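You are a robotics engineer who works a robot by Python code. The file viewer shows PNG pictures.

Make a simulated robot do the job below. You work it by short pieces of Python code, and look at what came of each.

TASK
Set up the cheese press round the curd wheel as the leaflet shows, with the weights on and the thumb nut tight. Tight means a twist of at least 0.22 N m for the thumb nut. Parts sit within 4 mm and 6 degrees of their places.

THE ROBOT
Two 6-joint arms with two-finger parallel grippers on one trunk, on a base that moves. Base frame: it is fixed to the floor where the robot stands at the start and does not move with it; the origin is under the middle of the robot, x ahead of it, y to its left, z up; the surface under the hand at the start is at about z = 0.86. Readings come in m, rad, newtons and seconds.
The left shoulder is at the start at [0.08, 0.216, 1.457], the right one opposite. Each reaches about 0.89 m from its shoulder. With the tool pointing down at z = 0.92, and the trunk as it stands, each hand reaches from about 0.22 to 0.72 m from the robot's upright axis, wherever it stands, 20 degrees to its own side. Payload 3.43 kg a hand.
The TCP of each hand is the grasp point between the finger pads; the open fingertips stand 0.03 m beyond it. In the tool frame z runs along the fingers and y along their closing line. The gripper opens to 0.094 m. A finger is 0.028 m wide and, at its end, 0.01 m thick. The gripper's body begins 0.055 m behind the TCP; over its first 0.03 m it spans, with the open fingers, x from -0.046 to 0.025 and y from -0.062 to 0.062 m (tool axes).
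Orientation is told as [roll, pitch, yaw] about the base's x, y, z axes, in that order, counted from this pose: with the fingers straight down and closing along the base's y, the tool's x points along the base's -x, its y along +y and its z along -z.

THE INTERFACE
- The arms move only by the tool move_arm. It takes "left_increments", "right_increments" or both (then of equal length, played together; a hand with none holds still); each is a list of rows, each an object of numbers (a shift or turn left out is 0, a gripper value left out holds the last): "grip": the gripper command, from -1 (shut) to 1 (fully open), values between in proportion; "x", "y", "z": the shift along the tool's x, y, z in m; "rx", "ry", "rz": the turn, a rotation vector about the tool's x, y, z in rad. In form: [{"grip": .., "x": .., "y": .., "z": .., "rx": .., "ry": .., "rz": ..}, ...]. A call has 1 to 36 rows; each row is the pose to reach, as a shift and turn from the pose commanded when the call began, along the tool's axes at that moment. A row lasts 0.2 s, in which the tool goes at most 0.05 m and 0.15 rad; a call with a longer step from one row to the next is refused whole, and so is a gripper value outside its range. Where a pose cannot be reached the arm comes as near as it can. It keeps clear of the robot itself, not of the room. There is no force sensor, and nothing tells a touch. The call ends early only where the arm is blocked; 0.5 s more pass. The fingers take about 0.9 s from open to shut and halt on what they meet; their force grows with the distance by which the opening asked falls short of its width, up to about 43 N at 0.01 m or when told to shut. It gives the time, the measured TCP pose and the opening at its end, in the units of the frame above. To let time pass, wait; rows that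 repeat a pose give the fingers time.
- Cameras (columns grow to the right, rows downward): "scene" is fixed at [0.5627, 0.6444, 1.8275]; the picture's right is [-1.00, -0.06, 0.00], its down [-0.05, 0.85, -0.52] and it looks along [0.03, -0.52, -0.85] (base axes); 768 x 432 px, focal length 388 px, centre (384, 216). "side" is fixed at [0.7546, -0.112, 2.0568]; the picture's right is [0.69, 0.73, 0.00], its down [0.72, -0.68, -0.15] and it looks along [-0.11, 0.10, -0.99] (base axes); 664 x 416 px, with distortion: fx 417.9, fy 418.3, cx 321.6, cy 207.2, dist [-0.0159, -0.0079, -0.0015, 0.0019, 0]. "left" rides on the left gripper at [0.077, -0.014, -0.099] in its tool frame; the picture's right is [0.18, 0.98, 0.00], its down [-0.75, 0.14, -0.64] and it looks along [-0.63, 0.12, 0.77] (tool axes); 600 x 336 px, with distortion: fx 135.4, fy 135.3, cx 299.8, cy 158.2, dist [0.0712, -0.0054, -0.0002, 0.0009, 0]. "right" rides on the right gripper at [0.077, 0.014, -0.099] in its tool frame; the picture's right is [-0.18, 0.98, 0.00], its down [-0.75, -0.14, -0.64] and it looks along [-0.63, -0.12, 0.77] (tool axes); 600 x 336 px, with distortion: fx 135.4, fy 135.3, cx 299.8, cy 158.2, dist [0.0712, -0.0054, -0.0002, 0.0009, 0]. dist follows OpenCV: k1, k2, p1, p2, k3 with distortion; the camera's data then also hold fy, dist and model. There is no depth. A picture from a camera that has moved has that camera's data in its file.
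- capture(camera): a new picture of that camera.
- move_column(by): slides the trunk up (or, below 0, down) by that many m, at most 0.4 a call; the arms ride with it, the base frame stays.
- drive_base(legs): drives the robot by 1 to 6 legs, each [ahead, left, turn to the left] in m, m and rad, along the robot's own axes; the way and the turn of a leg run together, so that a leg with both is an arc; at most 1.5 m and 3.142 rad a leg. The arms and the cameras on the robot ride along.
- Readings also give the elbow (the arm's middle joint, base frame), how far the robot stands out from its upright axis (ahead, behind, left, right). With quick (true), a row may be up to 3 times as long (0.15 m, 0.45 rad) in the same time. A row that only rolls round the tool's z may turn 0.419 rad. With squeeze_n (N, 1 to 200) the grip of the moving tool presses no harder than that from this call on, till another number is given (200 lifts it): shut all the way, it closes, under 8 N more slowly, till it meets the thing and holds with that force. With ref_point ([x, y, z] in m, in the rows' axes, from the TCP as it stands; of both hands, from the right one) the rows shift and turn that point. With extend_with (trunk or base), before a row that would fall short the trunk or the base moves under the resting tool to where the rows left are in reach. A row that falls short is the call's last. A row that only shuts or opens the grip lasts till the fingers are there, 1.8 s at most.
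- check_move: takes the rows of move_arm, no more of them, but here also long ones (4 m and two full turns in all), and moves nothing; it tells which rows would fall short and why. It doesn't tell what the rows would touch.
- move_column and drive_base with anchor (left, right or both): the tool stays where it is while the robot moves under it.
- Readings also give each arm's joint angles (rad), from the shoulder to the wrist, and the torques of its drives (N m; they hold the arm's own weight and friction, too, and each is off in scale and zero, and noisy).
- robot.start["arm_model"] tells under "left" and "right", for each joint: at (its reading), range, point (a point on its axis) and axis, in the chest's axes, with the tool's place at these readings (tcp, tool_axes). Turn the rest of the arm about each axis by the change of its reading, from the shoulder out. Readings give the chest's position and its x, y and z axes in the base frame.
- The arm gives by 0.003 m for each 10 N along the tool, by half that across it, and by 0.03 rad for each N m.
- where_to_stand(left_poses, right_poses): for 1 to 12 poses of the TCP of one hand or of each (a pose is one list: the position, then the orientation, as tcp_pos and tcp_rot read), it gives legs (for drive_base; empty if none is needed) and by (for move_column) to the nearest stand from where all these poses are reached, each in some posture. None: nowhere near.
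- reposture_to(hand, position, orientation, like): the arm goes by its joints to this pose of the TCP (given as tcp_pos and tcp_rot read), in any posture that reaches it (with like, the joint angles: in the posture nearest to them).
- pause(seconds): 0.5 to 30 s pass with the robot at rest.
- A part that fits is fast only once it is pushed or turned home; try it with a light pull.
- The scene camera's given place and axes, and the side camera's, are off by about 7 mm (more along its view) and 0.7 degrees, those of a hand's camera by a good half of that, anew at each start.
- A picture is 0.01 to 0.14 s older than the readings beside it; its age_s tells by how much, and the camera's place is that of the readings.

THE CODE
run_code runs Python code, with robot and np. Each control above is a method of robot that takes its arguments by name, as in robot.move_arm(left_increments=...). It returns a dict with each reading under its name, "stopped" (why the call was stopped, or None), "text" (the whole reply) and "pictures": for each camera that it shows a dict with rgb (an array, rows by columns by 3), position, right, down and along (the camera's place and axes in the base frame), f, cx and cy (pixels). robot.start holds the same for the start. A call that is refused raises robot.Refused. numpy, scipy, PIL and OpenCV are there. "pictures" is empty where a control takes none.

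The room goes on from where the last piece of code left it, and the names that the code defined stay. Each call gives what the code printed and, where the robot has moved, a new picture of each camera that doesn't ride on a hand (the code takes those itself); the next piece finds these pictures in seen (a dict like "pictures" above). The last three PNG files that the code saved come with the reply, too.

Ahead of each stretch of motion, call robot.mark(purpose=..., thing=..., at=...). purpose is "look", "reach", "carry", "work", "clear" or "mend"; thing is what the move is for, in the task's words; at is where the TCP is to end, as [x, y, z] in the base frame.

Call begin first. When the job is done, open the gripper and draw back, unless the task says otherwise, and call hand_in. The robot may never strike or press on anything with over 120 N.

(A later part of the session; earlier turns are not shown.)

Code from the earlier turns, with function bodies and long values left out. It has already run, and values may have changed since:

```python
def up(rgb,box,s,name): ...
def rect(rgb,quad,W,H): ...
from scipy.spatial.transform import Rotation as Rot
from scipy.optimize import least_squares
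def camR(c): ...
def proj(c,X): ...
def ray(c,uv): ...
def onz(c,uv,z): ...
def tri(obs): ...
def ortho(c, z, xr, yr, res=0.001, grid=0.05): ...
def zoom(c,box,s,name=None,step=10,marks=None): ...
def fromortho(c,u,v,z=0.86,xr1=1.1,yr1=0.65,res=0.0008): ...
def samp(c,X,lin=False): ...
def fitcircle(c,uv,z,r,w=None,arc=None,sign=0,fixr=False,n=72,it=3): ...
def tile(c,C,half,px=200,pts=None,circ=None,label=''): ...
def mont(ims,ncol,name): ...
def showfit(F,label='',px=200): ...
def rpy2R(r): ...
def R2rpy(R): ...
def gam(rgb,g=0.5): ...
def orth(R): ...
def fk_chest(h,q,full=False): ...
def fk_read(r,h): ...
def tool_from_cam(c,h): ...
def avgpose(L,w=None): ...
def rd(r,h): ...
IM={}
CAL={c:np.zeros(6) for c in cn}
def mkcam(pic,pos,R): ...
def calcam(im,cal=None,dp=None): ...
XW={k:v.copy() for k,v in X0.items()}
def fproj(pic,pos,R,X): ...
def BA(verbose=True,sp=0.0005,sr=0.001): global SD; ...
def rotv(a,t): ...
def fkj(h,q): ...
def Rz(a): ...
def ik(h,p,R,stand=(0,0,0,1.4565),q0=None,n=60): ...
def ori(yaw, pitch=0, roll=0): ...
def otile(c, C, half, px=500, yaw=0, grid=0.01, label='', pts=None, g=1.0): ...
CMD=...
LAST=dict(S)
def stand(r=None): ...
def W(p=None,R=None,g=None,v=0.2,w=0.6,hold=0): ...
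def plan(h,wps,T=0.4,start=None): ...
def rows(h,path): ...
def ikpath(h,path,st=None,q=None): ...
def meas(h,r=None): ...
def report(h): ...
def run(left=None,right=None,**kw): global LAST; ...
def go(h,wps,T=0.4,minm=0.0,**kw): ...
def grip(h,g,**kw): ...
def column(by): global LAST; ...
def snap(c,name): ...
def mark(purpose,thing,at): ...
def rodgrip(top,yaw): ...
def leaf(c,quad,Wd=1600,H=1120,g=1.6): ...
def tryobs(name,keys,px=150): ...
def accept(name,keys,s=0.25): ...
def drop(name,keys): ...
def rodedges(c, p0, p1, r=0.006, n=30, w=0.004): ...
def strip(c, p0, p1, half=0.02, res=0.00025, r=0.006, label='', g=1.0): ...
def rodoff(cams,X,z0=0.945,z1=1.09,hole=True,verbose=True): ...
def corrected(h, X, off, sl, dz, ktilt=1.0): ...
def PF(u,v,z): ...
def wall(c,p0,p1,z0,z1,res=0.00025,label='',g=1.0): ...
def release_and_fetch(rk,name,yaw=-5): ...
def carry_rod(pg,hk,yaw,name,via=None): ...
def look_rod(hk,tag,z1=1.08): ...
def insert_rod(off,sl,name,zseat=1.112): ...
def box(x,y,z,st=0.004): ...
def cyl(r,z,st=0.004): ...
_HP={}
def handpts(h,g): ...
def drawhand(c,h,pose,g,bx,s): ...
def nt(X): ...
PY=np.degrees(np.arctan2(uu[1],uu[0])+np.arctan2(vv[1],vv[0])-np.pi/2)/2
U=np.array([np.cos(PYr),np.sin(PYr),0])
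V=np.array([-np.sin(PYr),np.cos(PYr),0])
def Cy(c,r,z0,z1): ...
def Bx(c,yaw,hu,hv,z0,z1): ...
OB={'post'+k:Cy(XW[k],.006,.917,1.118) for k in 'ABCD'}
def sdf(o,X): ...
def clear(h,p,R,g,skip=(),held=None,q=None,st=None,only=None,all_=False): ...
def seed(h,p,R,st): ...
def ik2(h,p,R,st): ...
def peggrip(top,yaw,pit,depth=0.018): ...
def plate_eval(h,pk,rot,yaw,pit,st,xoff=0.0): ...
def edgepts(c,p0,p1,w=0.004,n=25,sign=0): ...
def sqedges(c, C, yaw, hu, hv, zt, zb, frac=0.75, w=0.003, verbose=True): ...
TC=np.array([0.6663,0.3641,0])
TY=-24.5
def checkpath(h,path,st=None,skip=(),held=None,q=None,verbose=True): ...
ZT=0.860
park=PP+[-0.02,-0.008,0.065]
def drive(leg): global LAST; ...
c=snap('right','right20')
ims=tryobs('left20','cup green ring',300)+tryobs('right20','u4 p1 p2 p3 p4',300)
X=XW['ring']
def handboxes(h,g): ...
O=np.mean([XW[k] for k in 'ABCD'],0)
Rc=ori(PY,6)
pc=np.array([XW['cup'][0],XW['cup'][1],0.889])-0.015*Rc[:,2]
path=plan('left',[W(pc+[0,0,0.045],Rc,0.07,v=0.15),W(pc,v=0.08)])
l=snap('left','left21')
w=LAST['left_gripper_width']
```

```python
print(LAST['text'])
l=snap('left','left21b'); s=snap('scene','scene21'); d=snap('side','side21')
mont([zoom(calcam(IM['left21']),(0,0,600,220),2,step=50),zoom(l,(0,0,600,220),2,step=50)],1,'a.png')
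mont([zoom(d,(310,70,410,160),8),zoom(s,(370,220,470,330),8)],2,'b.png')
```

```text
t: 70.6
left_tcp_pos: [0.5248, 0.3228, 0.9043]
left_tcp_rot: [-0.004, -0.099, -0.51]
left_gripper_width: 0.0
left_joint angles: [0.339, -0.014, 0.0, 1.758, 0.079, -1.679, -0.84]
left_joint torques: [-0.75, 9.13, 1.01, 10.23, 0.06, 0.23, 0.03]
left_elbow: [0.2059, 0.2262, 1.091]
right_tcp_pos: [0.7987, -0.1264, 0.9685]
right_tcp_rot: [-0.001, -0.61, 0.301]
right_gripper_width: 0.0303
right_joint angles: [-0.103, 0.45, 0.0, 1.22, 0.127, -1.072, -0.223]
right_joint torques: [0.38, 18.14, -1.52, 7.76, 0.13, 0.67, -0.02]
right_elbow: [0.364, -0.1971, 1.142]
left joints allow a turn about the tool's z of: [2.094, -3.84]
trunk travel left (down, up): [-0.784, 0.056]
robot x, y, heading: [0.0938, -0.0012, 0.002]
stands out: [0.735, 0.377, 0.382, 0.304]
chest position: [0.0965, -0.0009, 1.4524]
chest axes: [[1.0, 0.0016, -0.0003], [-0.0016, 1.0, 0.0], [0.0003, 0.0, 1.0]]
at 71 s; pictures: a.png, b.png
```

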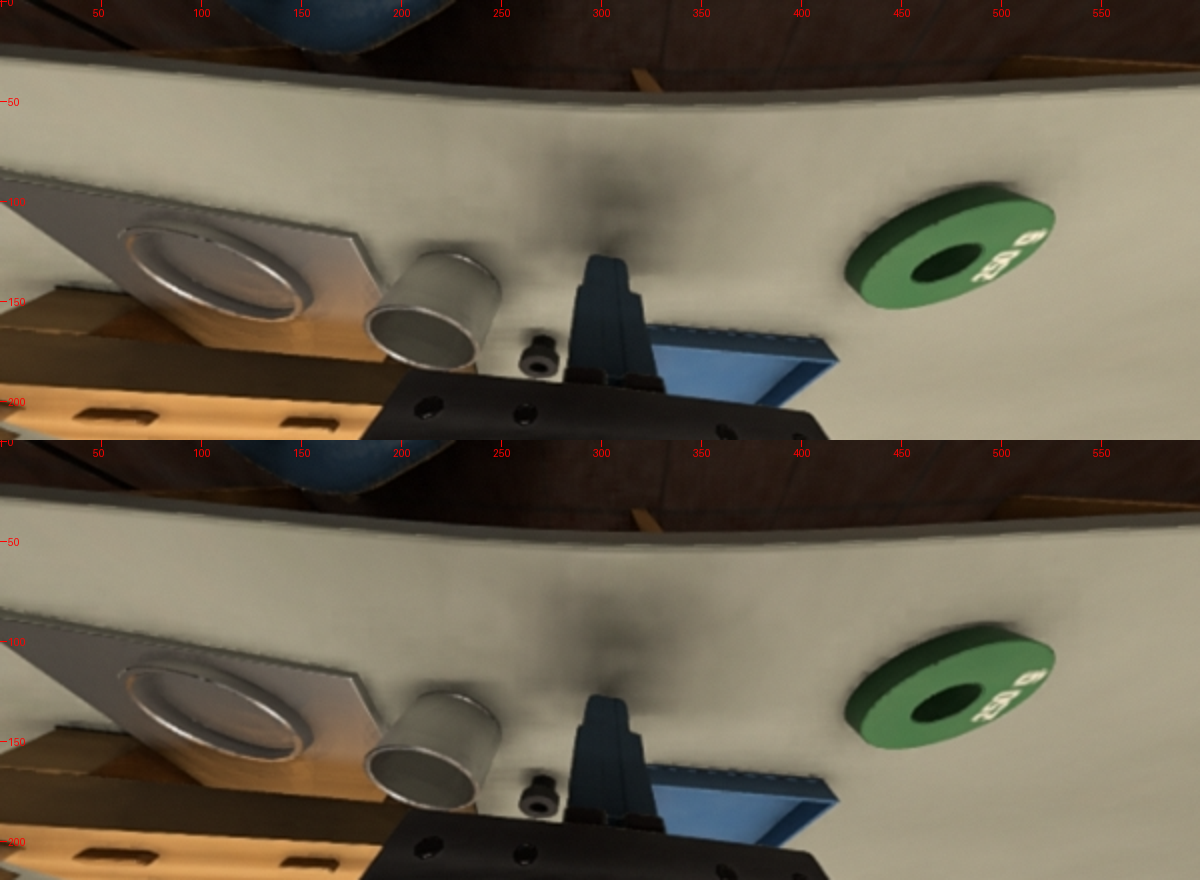

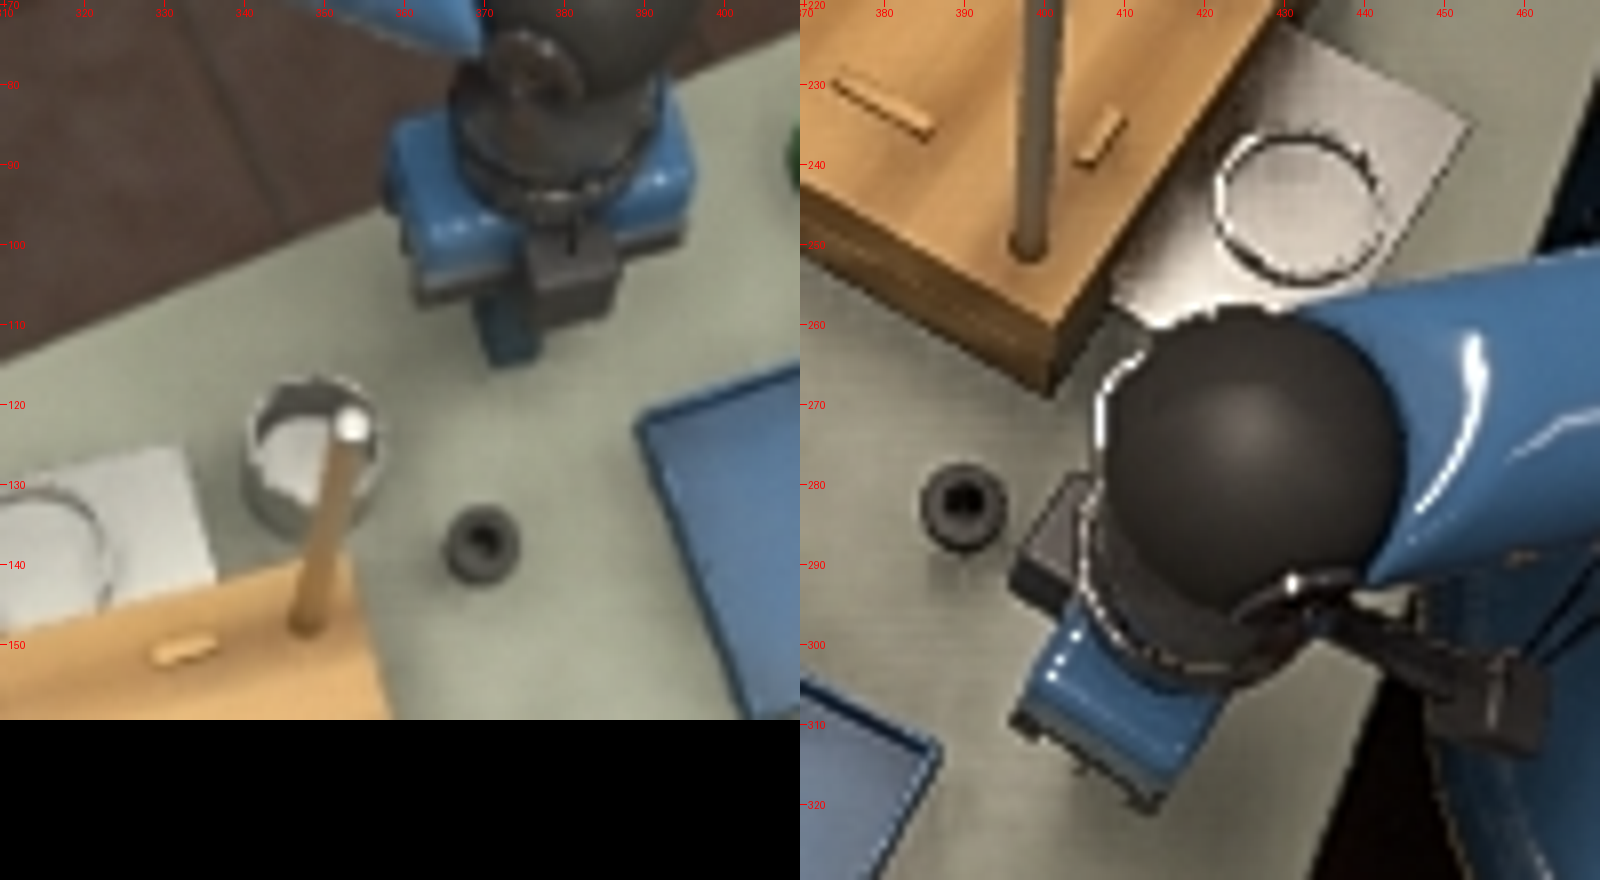

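```python
print([ (np.round(p,4),round(g,4)) for p,R,g in path])
def diffim(a,b,box,s=5):
    A=a['rgb'].astype(float);B=b['rgb'].astype(float); D=np.clip(128+2*(B*A.mean()/B.mean()-A),0,255).astype(np.uint8); return zoom(D,box,s)
mont([diffim(calcam(IM['side17']),d,(270,70,450,230)),diffim(calcam(IM['scene17']),s,(300,200,480,390))],2,'a.png')
X,e=tri([(d,(348.8,124.5)),(l,(210.5,167.5))]); print(X,e)
X=onz(d,(348.8,124.5),0.902); F1=fitcircle(d,X,0.902,0.024); F2=fitcircle(l,X,0.902,0.0236,w=0.005); print(F1['C'],F2['C'],F2['r'])
F3=fitcircle(l,XW['u1'],XW['u1'][2],0.0065,sign=1); print(F3['C'],XW['u1'])
sqedges(d,TC,TY,.061,.061,.875,.861)
mont([showfit(F1,px=400),showfit(F2,px=400),showfit(F3,px=400),zoom(gam(l['rgb'],.7),(175,115,275,195),5)],4,'b.png')
```

```text
[(array([0.5409, 0.3663, 0.9861]), np.float64(0.0745)), (array([0.5356, 0.3532, 0.9751]), np.float64(0.0732)), (array([0.5284, 0.3352, 0.9595]), np.float64(0.0714)), (array([0.524 , 0.3243, 0.9445]), np.float64(0.0703)), (array([0.523 , 0.3217, 0.9305]), np.float64(0.07)), (array([0.523 , 0.3217, 0.9168]), np.float64(0.07)), (array([0.523 , 0.3217, 0.9073]), np.float64(0.07)), (array([0.523 , 0.3217, 0.9039]), np.float64(0.07))]
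[0.5138 0.2314 0.9021] [array([-0.1, -0. ]), array([0.4, 0.1])]
[0.5147 0.2316 0.902 ] [0.5182 0.2291 0.902 ] 0.023118526678284276
[0.5818 0.2549 0.8824] [0.5807 0.255  0.8824]
   +u near out 0.6 ang -0.09 rms 0.20
   -u far out 0.6 ang -0.23 rms 0.23
   +v far out -0.6 ang -0.24 rms 0.13
   -v near out 1.7 ang -0.30 rms 0.18
at 71 s; pictures: a.png, b.png
```

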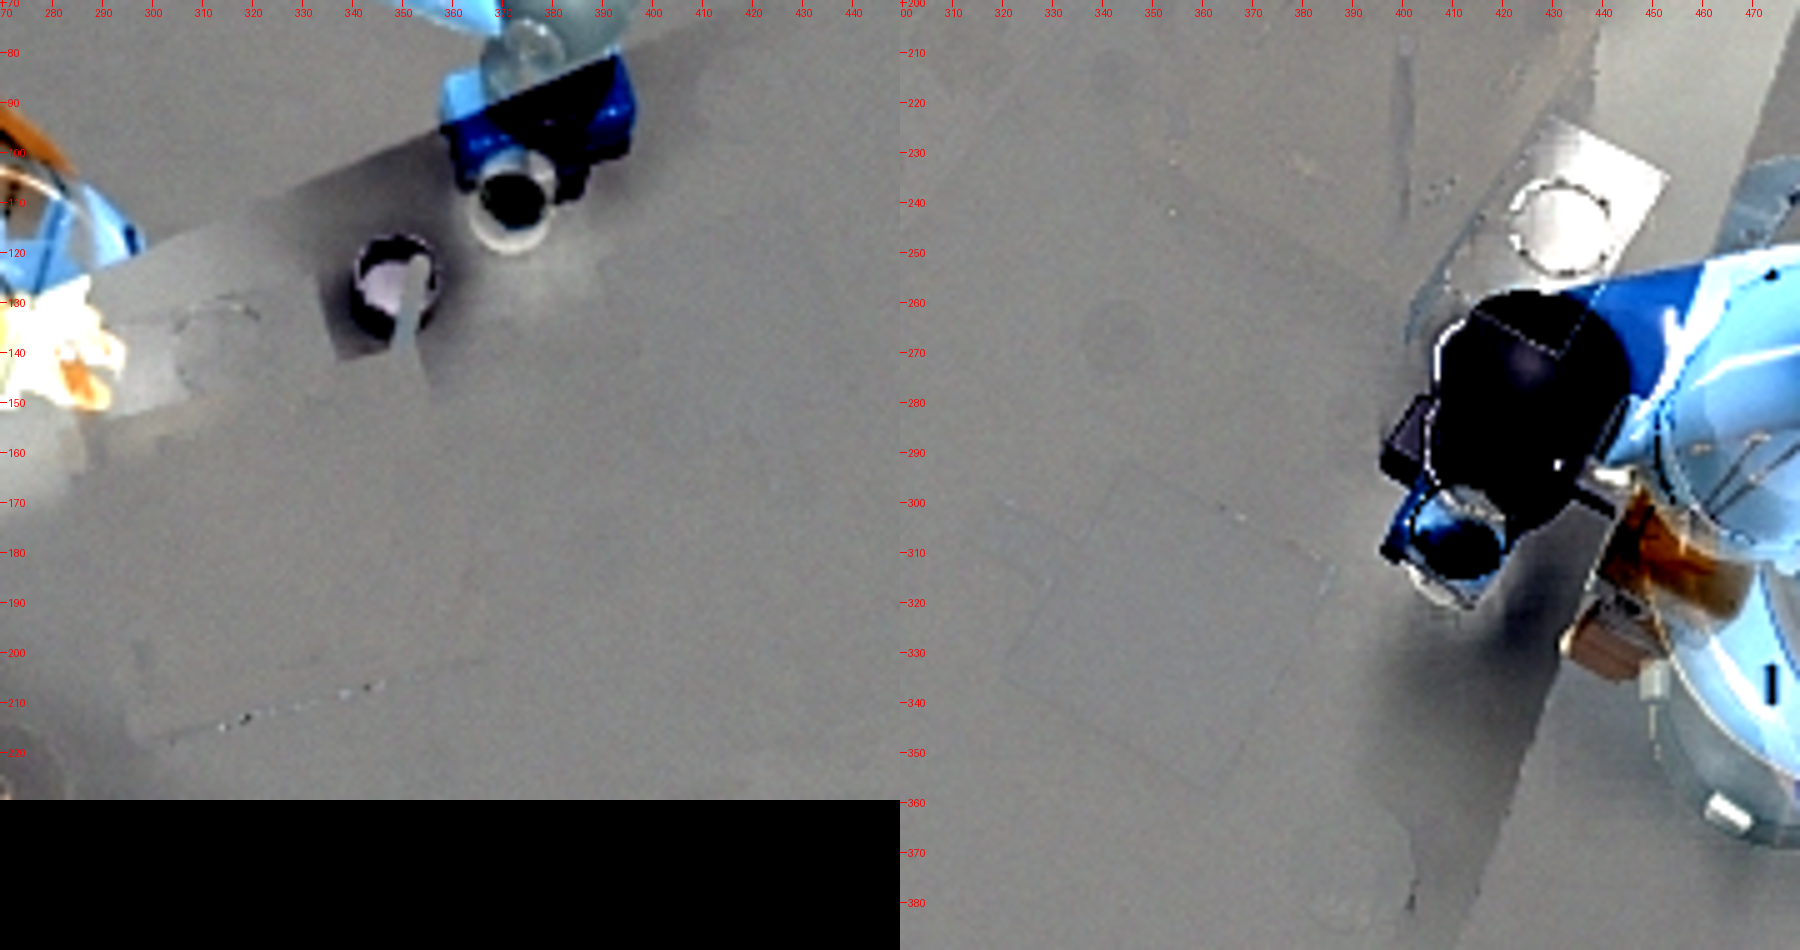

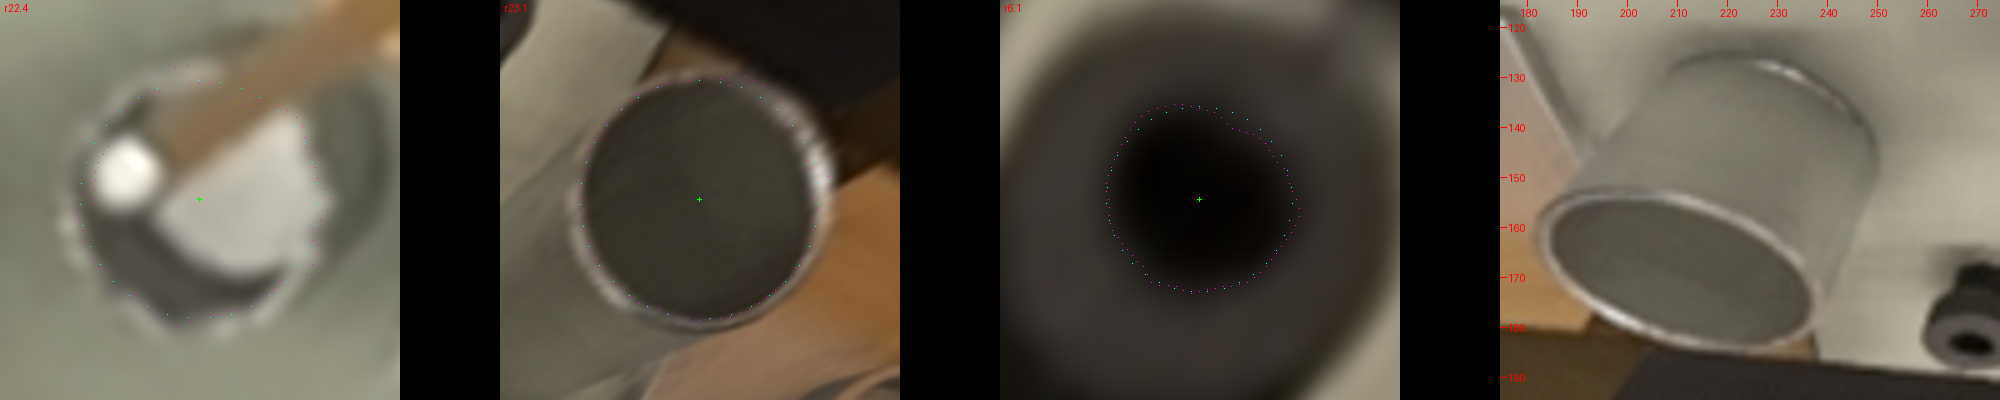

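```python
cup2=np.array([0.5165,0.2303,0.902]); OB['cup']=Cy(cup2,.025,ZT,.903)
p0=CMD['left'][0].copy()
pc=np.array([cup2[0],cup2[1],0.887])-0.015*Rc[:,2]-[0.0012,0.0004,0]
path=plan('left',[W(p0+[0,0,0.055],g=0.074,v=0.1),W(pc+[0,0,0.06],v=0.13),W(pc+[0,0,0.045],v=0.06)])
path=[(p,R,0.074) for p,R,g in path]
checkpath('left',path)
mark('mend','cup',pc)
run(left=path)
l=snap('left','left23')
F=fitcircle(l,cup2,0.902,0.0232,w=0.004); print(F['C'],F['r'])
p,R=meas('left'); print('cup in tool',R.T@(F['C']-p))
mont([showfit(F,px=400),zoom(l,(200,40,400,200),4)],2,'a.png')
```

```text
left 10 rows; ik margin 0.16 at 4; cup 11@0 table 18@0 postD 23@8 base 31@9 tray 31@0 u1 39@9 green 74@0
left t=72.9 tcp [0.5156 0.2326 0.9458] err mm [ 1.7  2.  -1.1] mrad [-0.1  6.6  0.2] w 0.074 tq [-1.88, 8.75, 1.29, 9.78, 0.16, 0.36, 0.1] chest z 1.4524
[0.5173 0.2299 0.902 ] 0.02399296491034712
cup in tool [ 0.0016 -0.0014  0.0439]
at 73 s; pictures: scene, side, a.png
```

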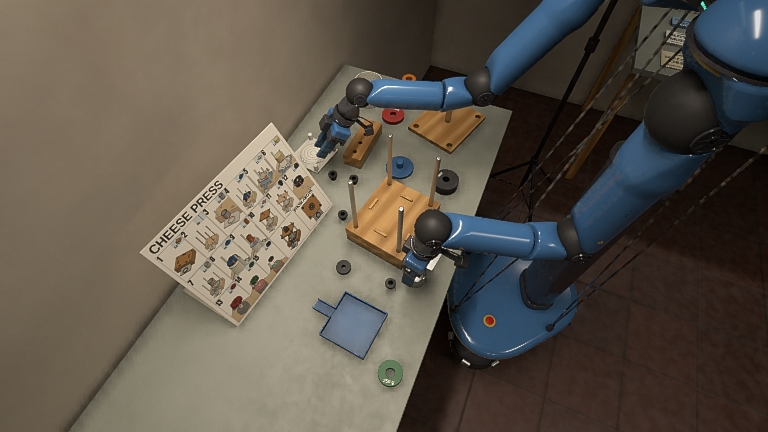

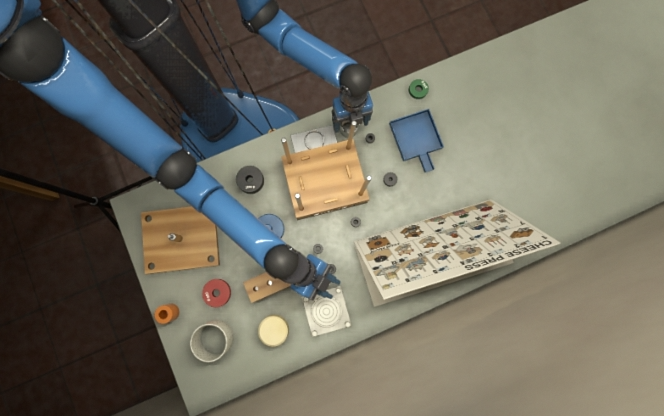

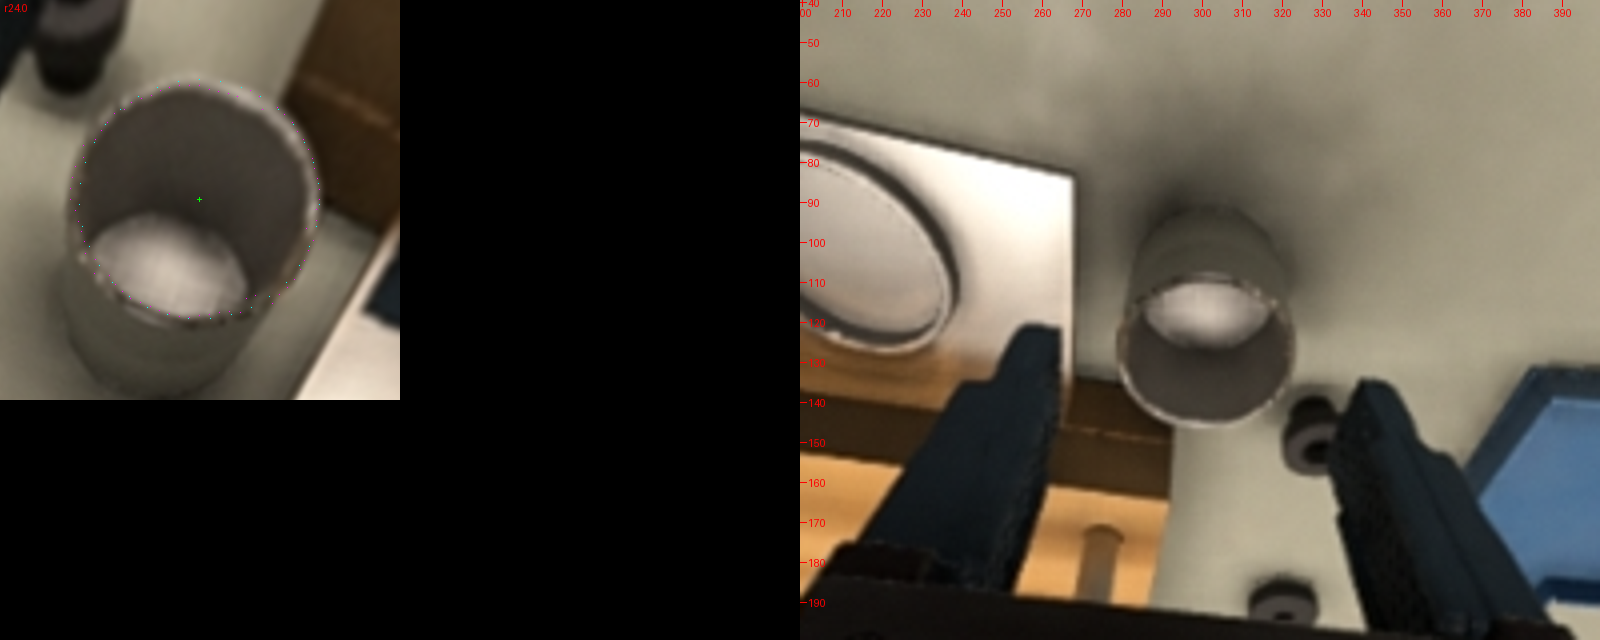

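```python
pc=pc-0.0014*Rc[:,1]+[0,0,0.001]
go('left',[W(pc,v=0.06)])
l=snap('left','left24')
F=fitcircle(l,F['C'],0.902,0.0235,w=0.003); print(F['C'],F['r'])
p,R=meas('left'); print('cup in tool',R.T@(F['C']-p))
mont([showfit(F,px=400),zoom(l,(200,40,400,200),4)],2,'a.png')
```

```text
left t=74.6 tcp [0.5157 0.2301 0.9023] err mm [ 2.5  0.7 -0.6] mrad [0.4 6.6 0.9] w 0.074 tq [-1.37, 8.27, 0.77, 9.65, 0.06, 0.13, 0.01] chest z 1.4524
[0.518  0.2302 0.902 ] 0.024936875741858607
cup in tool [-0.0019  0.0012  0.0005]
at 75 s; pictures: scene, side, a.png
```

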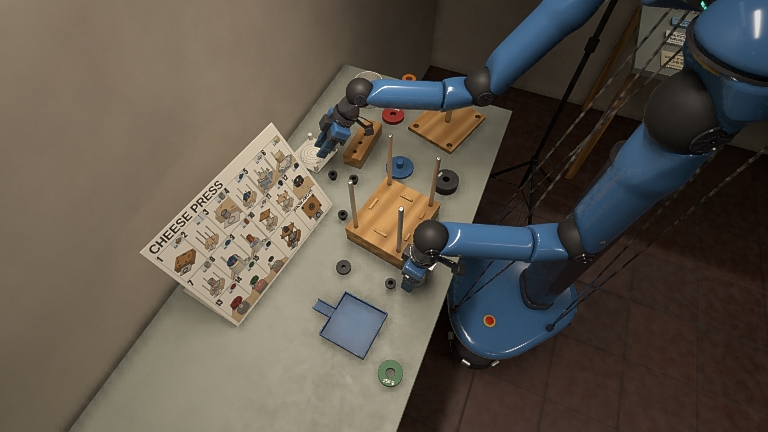

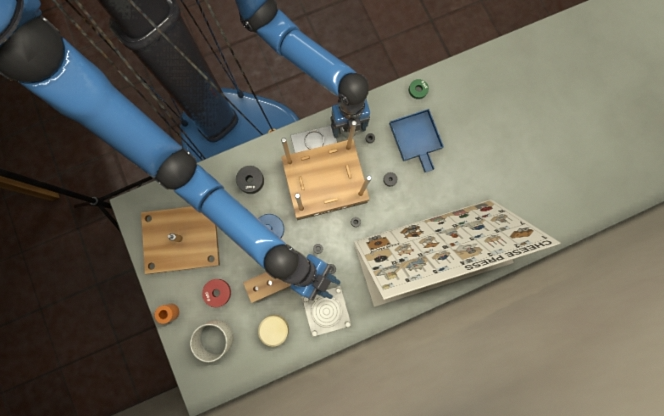

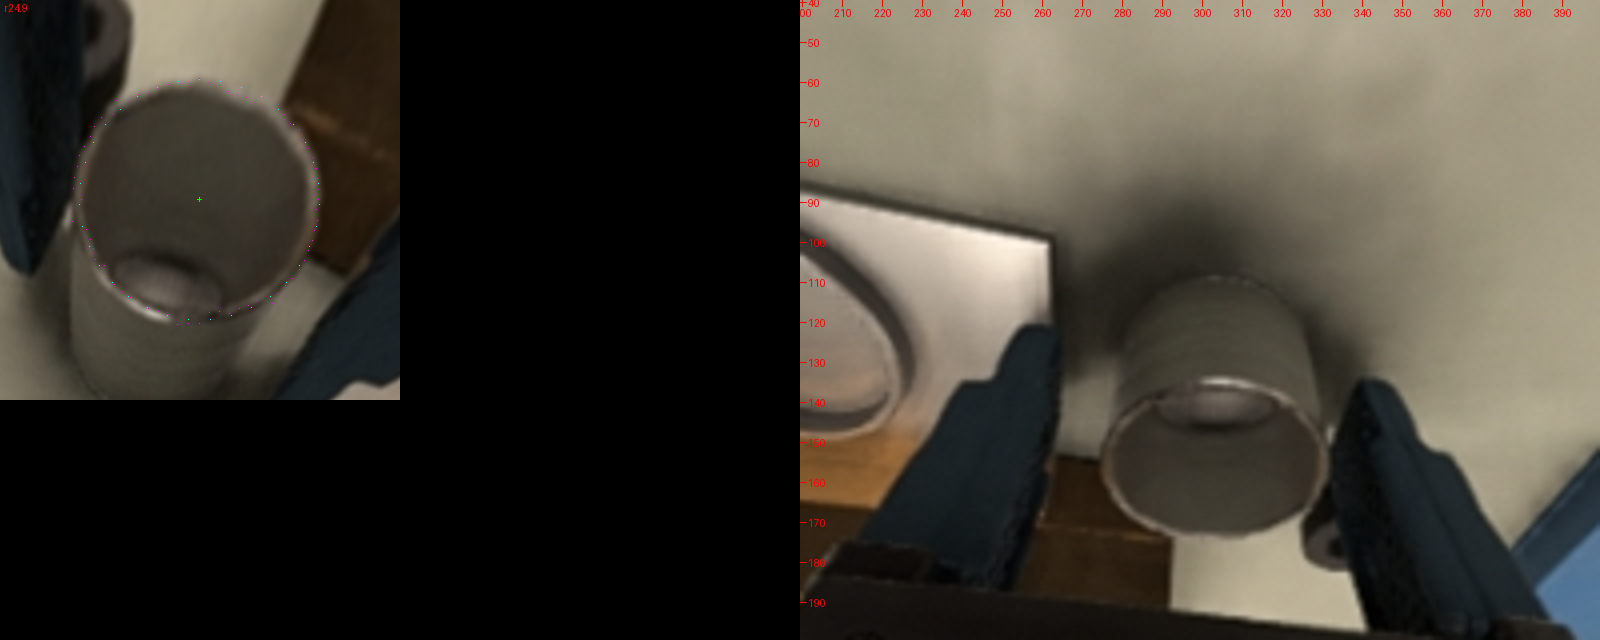

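```python
def closeto(h,gs,**kw): return run(**{h:[(CMD[h][0],CMD[h][1],g) for g in gs]},**kw)
closeto('left',[0.060,0.054,0.0505,0.047],squeeze_n=10)
l=snap('left','left25')
F=fitcircle(l,F['C'],0.902,0.0245,w=0.003); print(F['C'],F['r'])
p,R=meas('left'); print('cup in tool',R.T@(F['C']-p))
mont([showfit(F,px=400),zoom(l,(200,40,400,200),4)],2,'a.png')
```

```text
left t=76.8 tcp [0.5161 0.2302 0.9026] err mm [ 2.9  0.8 -0.4] mrad [-0.4  6.   0.3] w 0.05 tq [-0.77, 8.92, 0.93, 8.63, 0.13, 0.36, 0.02] chest z 1.4524
[0.5184 0.229  0.902 ] 0.025113934273146146
cup in tool [-0.0026  0.0001  0.0008]
at 77 s; pictures: scene, side, a.png
```

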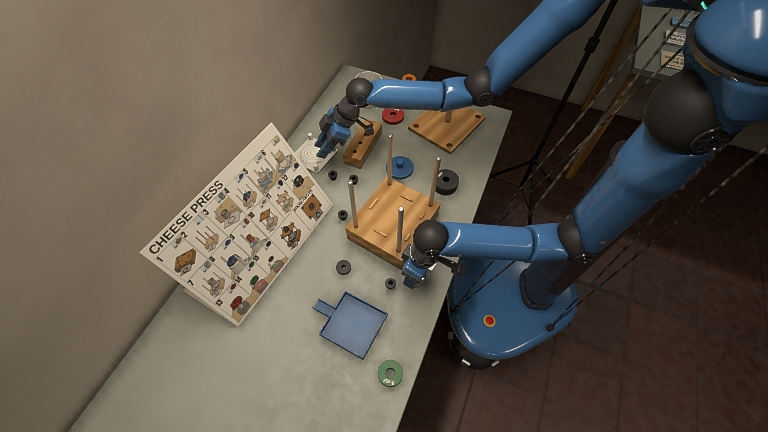

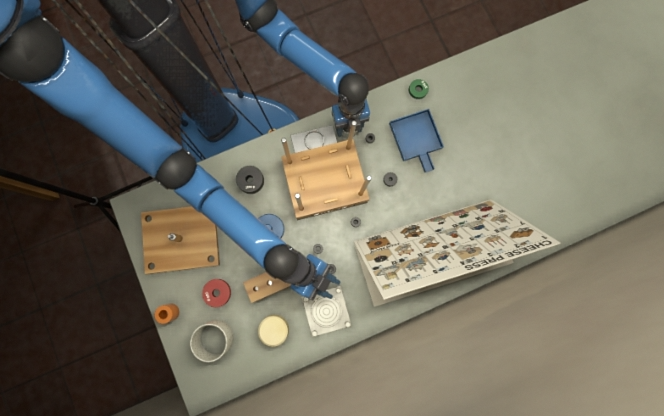

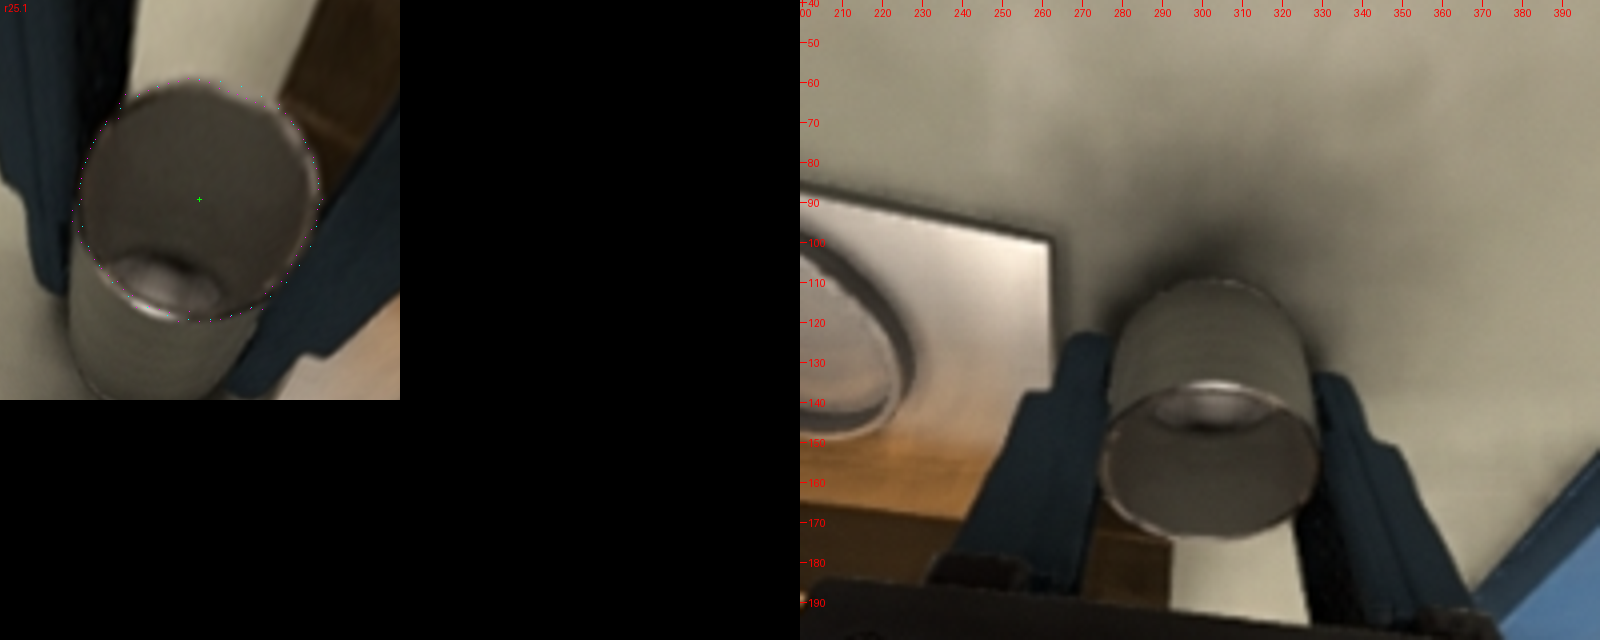

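```python
cupw=np.array([0.518,0.2293,0]); pc=CMD['left'][0].copy()
ringc=PF(-0.1263,0,0); pr_=pc+ringc-cupw+[0,0,0.005]
held=(cyl(0.025,(0.86,0.902))+cupw-pc)@Rc
path=plan('left',[W(pc+[0,0,0.028]-0.004*U,v=0.07),W(pr_+[0,0,0.03]-0.004*U,v=0.12),W(pr_+[0,0,0.011],v=0.05)])
ms,qs,wo=checkpath('left',path,skip=('cup',),held=held)
assert min(v[0] for k,v in wo.items() if k!='held-table')>0.005 and ms.min()>0.01
mark('carry','cup',pr_)
run(left=path)
l=snap('left','left26'); s=snap('scene','scene26'); d=snap('side','side26')
F=fitcircle(l,ringc,0.918,0.025,w=0.003); print(F['C'],F['r'],ringc)
mont([showfit(F,px=450),otile(l,ringc+[0,0,0.871],0.045,450,PY,0.005,g=.8),otile(l,ringc+[0,0,0.876],0.045,450,PY,0.005,g=.8),zoom(l,(240,70,360,190),4),zoom(d,(290,115,338,163),10),zoom(s,(408,220,456,268),10)],3,'a.png')
```

```text
left 11 rows; ik margin 0.26 at 4; held-table 3@0 held-base 12@10 table 15@0 u1 22@0 postD 23@0 base 25@10 held-u1 29@0
left t=79.4 tcp [0.4686 0.1347 0.9192] err mm [2.1 1.7 0.3] mrad [-0.7  8.4 -0.2] w 0.05 tq [-1.42, 6.71, 0.98, 9.19, 0.0, 0.33, 0.0] chest z 1.4524
[0.4733 0.1333 0.918 ] 0.025598449701797046 [0.4713 0.1329 0.    ]
at 79 s; pictures: scene, side, a.png
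```

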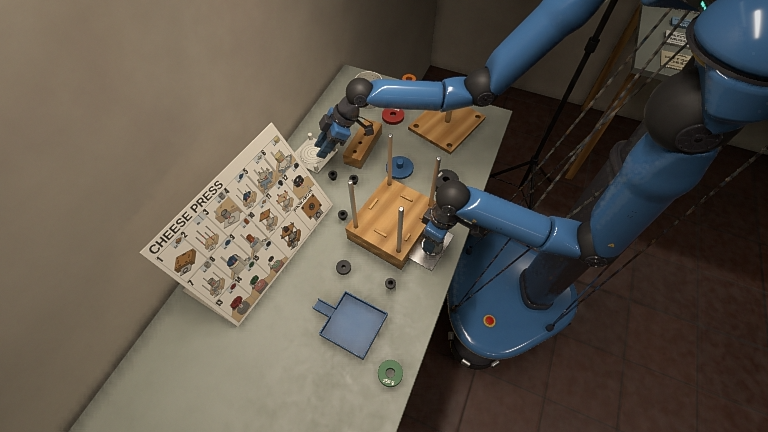

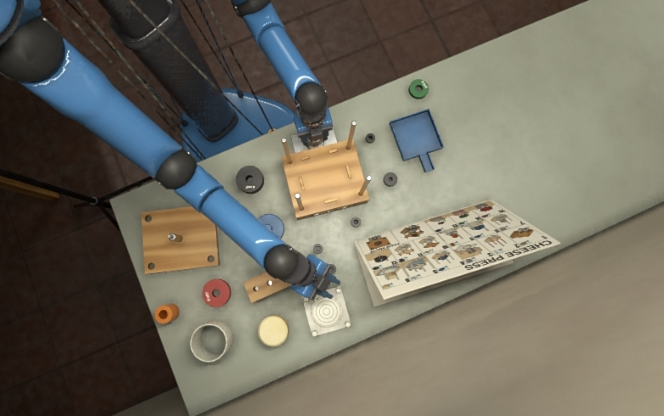

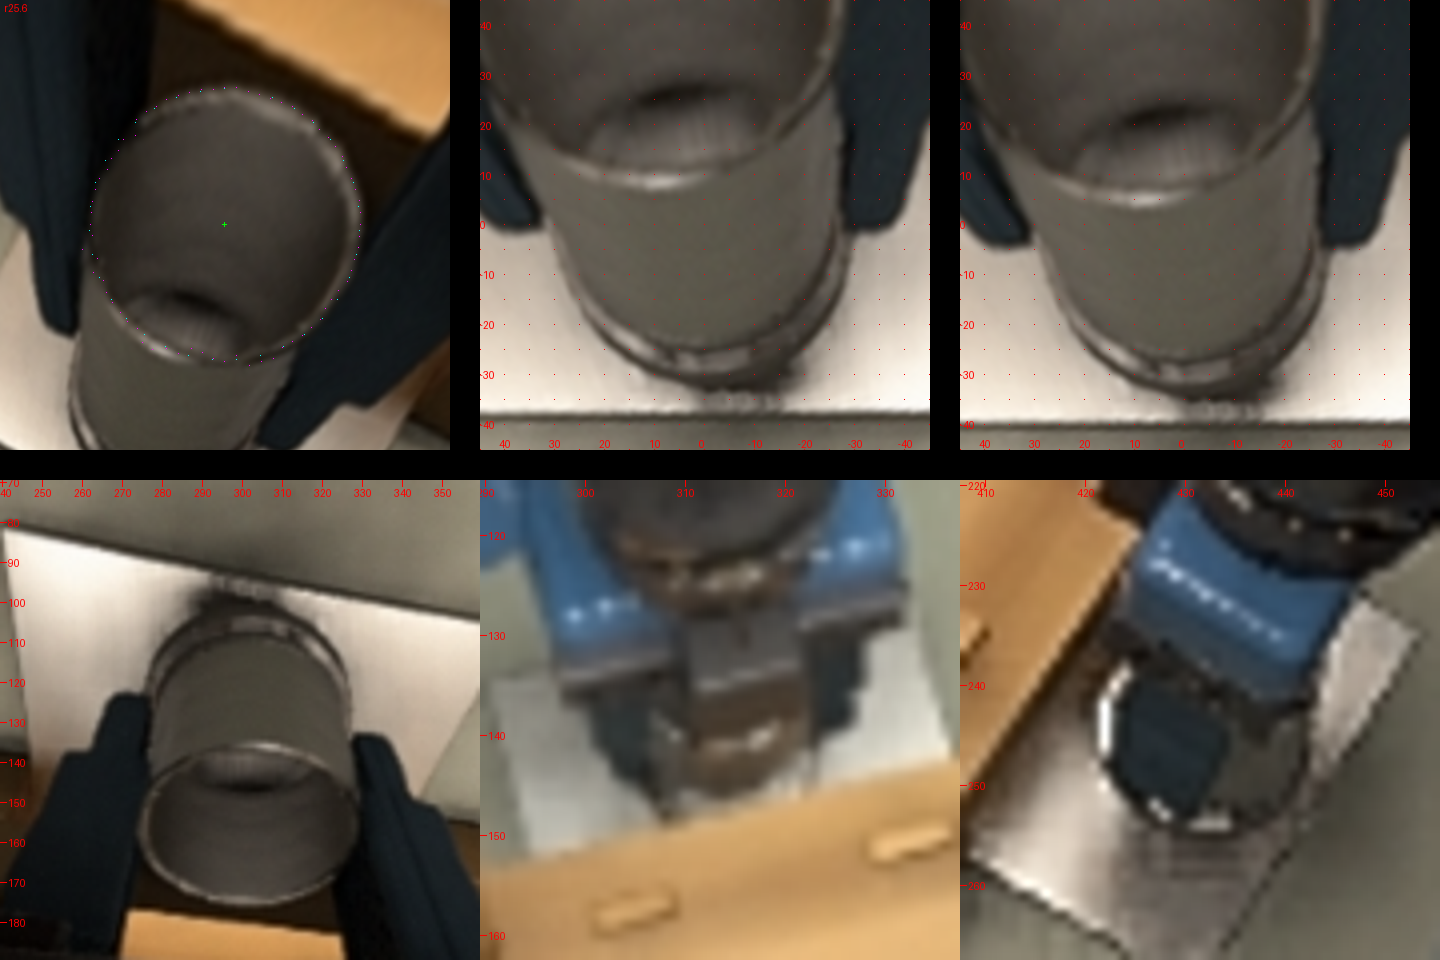

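```python
def uvp(X): return np.round(np.array([(X-O)@U,(X-O)@V])*1e3,1)
l25=calcam(IM['left25'])
arc=(PY+180-50,PY+180+50)
Fa=fitcircle(l25,cupw,0.860,0.025,w=0.003,arc=arc,fixr=True); Fb=fitcircle(l25,cupw,0.902,0.025,w=0.002)
print('standing: bottom',uvp(Fa['C']),'rim',uvp(Fb['C']),Fb['r'])
Fc=fitcircle(l,ringc-0.002*U,0.8766,0.025,w=0.002,arc=arc,fixr=True,sign=-1); Fd=fitcircle(l,ringc,0.9186,0.025,w=0.002)
Fe=fitcircle(l,ringc,0.865,0.030,w=0.003,arc=[(PY+180-75,PY+180-25),(PY+180+35,PY+180+75)],fixr=True,sign=1)
print('now: bottom',uvp(Fc['C']),'rim',uvp(Fd['C']),Fd['r'],'ring',uvp(Fe['C']))
l24=calcam(IM['left23']); Ff=fitcircle(l24,ringc,0.865,0.030,w=0.003,arc=[(PY+180-105,PY+180-10)],sign=1); print(uvp(Ff['C']),Ff['r'])
mont([showfit(F_,px=400) for F_ in (Fa,Fb,Fc,Fd,Fe,Ff)],3,'a.png')
```

```text
standing: bottom [-133.7  108.3] rim [-132.1  106.8] 0.0251139048934794
now: bottom [-128.1    0.1] rim [-125.3    1.2] 0.02541057729287394 ring [-126.4    0.1]
[-126.8    0.1] 0.02935027953554084
at 79 s; pictures: a.png
```

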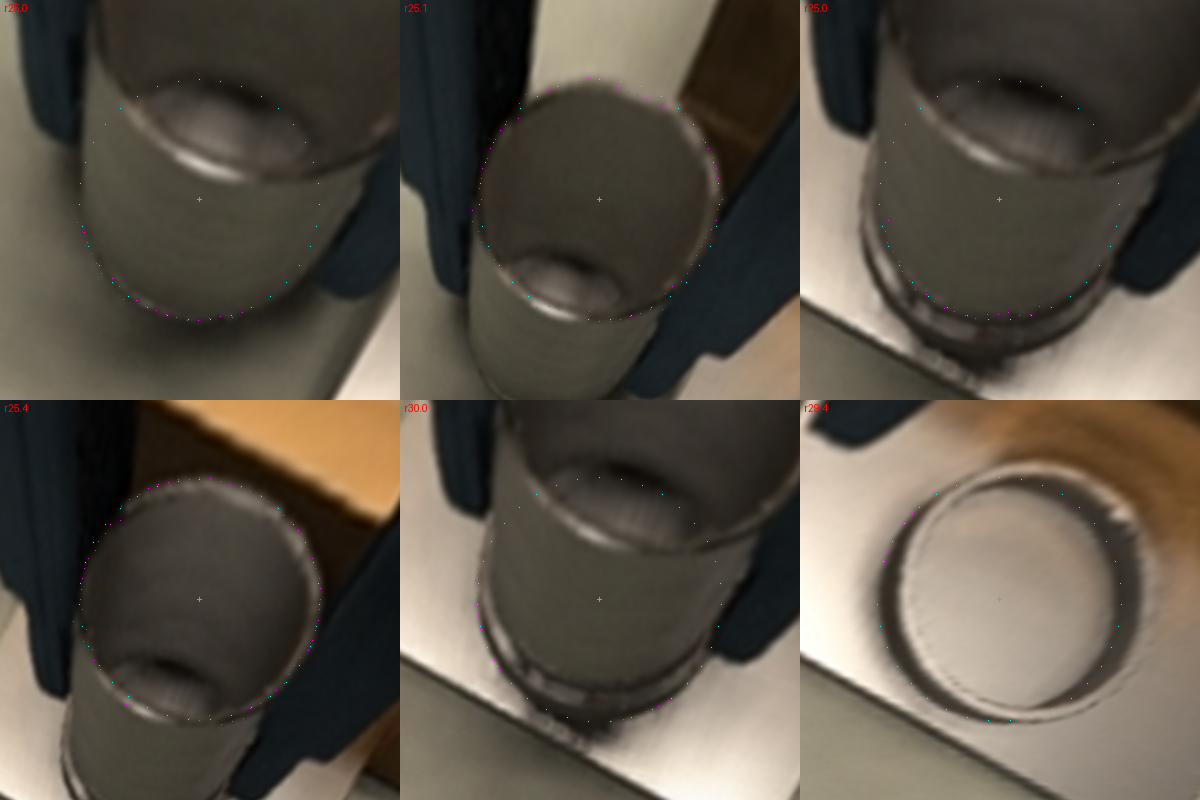

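```python
p=CMD['left'][0]+0.0006*U-0.0003*V
go('left',[W(p-[0,0,0.0125],v=0.025)])
l=snap('left','left27')
mark('clear','cup',p+[0,0,0.05])
grip('left',0.068)
l2=snap('left','left28')
Fd=fitcircle(l2,ringc,0.907,0.025,w=0.003); print('rim',uvp(Fd['C']),Fd['r'])
mont([zoom(l,(240,70,360,190),5),zoom(l2,(240,70,360,190),5),showfit(Fd,px=600)],3,'a.png')
```

```text
left t=80.7 tcp [0.4722 0.1331 0.9099] err mm [5.3 0.6 3.5] mrad [-1.1  1.2  0.7] w 0.0499 tq [-1.05, 1.87, 1.04, 5.55, -0.05, -1.08, 0.06] chest z 1.4532
left t=81.5 tcp [0.4683 0.1341 0.906 ] err mm [ 1.5  1.6 -0.4] mrad [-0.3  1.3  0.2] w 0.0681 tq [-1.02, 6.79, 0.75, 9.61, 0.03, 0.21, -0.03] chest z 1.4532
rim [-123.4    1.5] 0.026553368952845376
at 82 s; pictures: scene, side, a.png
```

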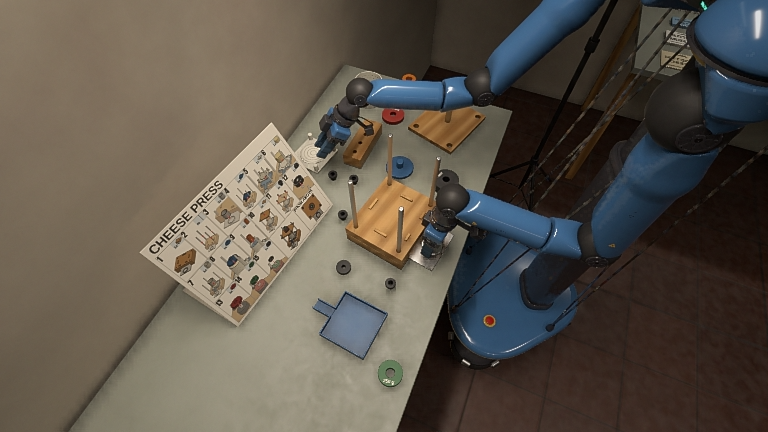

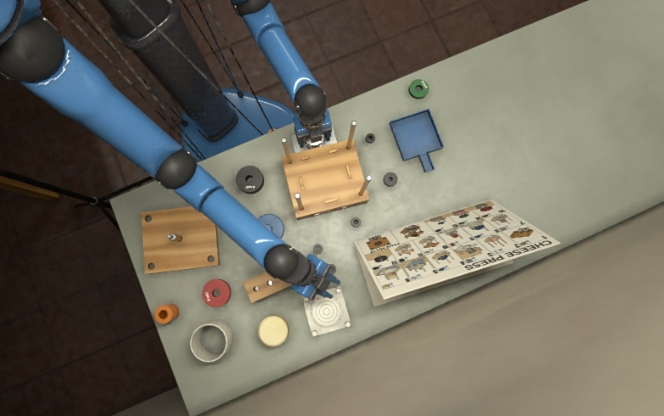

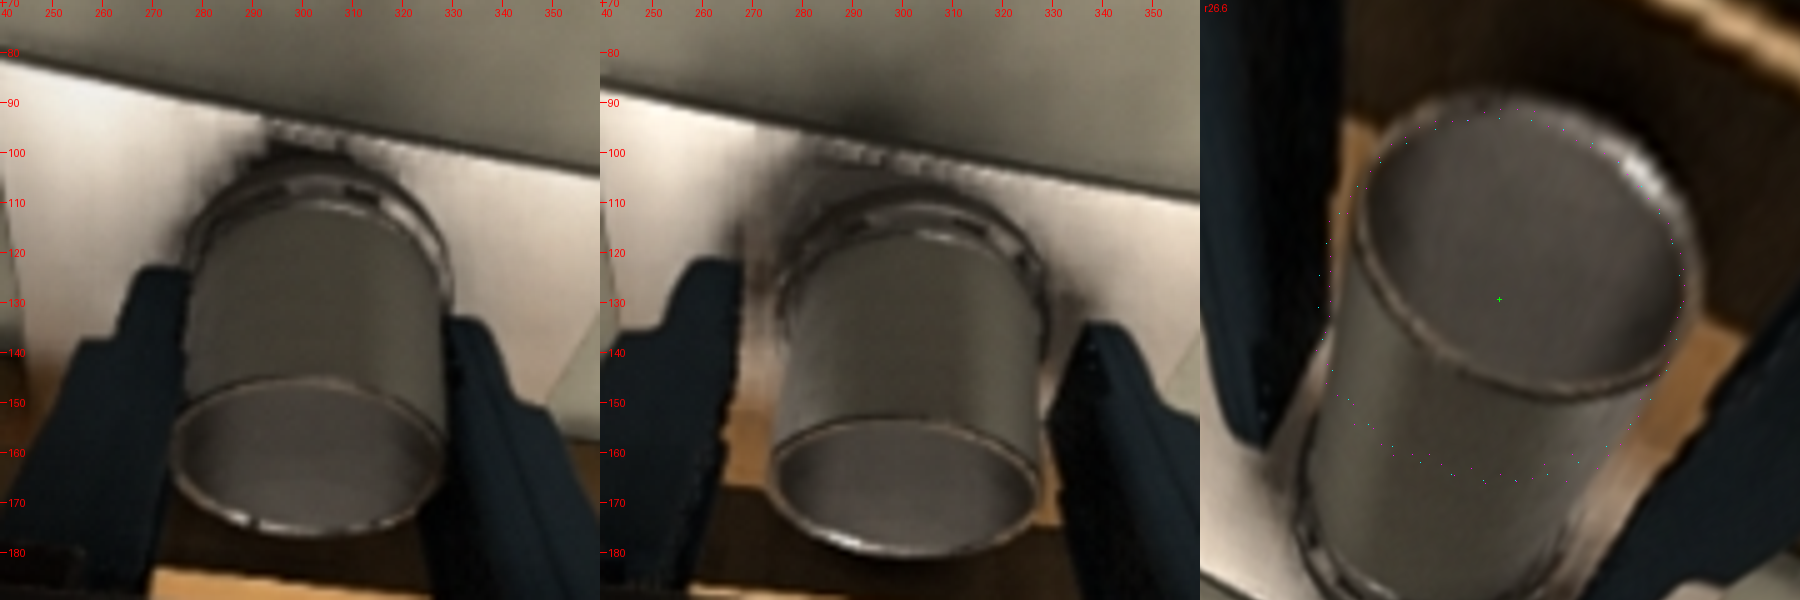

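```python
s=snap('scene','scene28'); d=snap('side','side28')
def circ3(C,n,r,m=90):
    n=np.array(n)/np.linalg.norm(n); a=np.cross(n,[0,1,0.]); a/=np.linalg.norm(a); b=np.cross(n,a); t=np.linspace(0,2*np.pi,m,endpoint=False)
    return np.array(C)+r*(np.cos(t)[:,None]*a+np.sin(t)[:,None]*b)
def cupres(x,c,rim,bot):
    n=np.array([0,0,1.])+x[3]*U+x[4]*V; n/=np.linalg.norm(n); B=PF(x[0],x[1],x[2]); out=[]
    for pts,C,r in ((rim,B+n*0.042,0.0245),(bot,B,0.0248)):
        uv=proj(c,circ3(C,n,r,720)); out+=[np.linalg.norm(uv-q,axis=1).min() for q in pts]
    return np.array(out)
z=lambda u,v,o:(240+(u-o)/5-.5,70+v/5-.5)
rim=[z(*q,600) for q in ((772,462),(800,436),(850,423),(910,418),(970,428),(1020,456),(1036,490),(1015,530),(960,552),(900,554),(840,540),(790,505))]
bot=[z(*q,600) for q in ((825,262),(860,238),(905,229),(950,236),(990,260))]
o=least_squares(cupres,[-0.126,0,0.87,0.2,0],args=(l2,rim,bot),x_scale=[1e-3,1e-3,1e-3,.02,.02],diff_step=1e-3); print(o.x,np.degrees(np.arctan(o.x[3])),o.fun.round(1))
x=o.x; n=np.array([0,0,1.])+x[3]*U+x[4]*V; n/=np.linalg.norm(n); B=PF(*x[:3]); M=np.vstack([circ3(B,n,.025,40),circ3(B+n*.042,n,.025,40)])
mont([zoom(gam(l2['rgb'],.7),(260,90,345,190),7,marks=proj(l2,np.vstack([M,circ3(ringc+[0,0,.871],[0,0,1],.0265,60)]))),zoom(d,(290,115,338,163),12,marks=proj(d,M)),zoom(s,(408,220,456,268),12,marks=proj(s,M))],3,'a.png')
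l23=calcam(IM['left23']); l24=calcam(IM['left24'])
mont([otile(l23,ringc+[0,0,zz],0.04,480,PY,0.005,g=.8,label=str(zz)) for zz in (0.863,0.865,0.871)]+[otile(l24,ringc+[0,0,zz],0.04,480,PY,0.005,g=.8,label=str(zz)) for zz in (0.863,0.865,0.871)],3,'b.png')
```

```text
[-0.1271  0.001   0.8696  0.1939 -0.0144] 10.975631220618013 [0.1 0.1 0.7 0.2 0.2 0.1 0.4 0.5 1.  0.8 0.3 1.1 0.1 0.8 1.  0.5 0.7]
at 82 s; pictures: a.png, b.png
```

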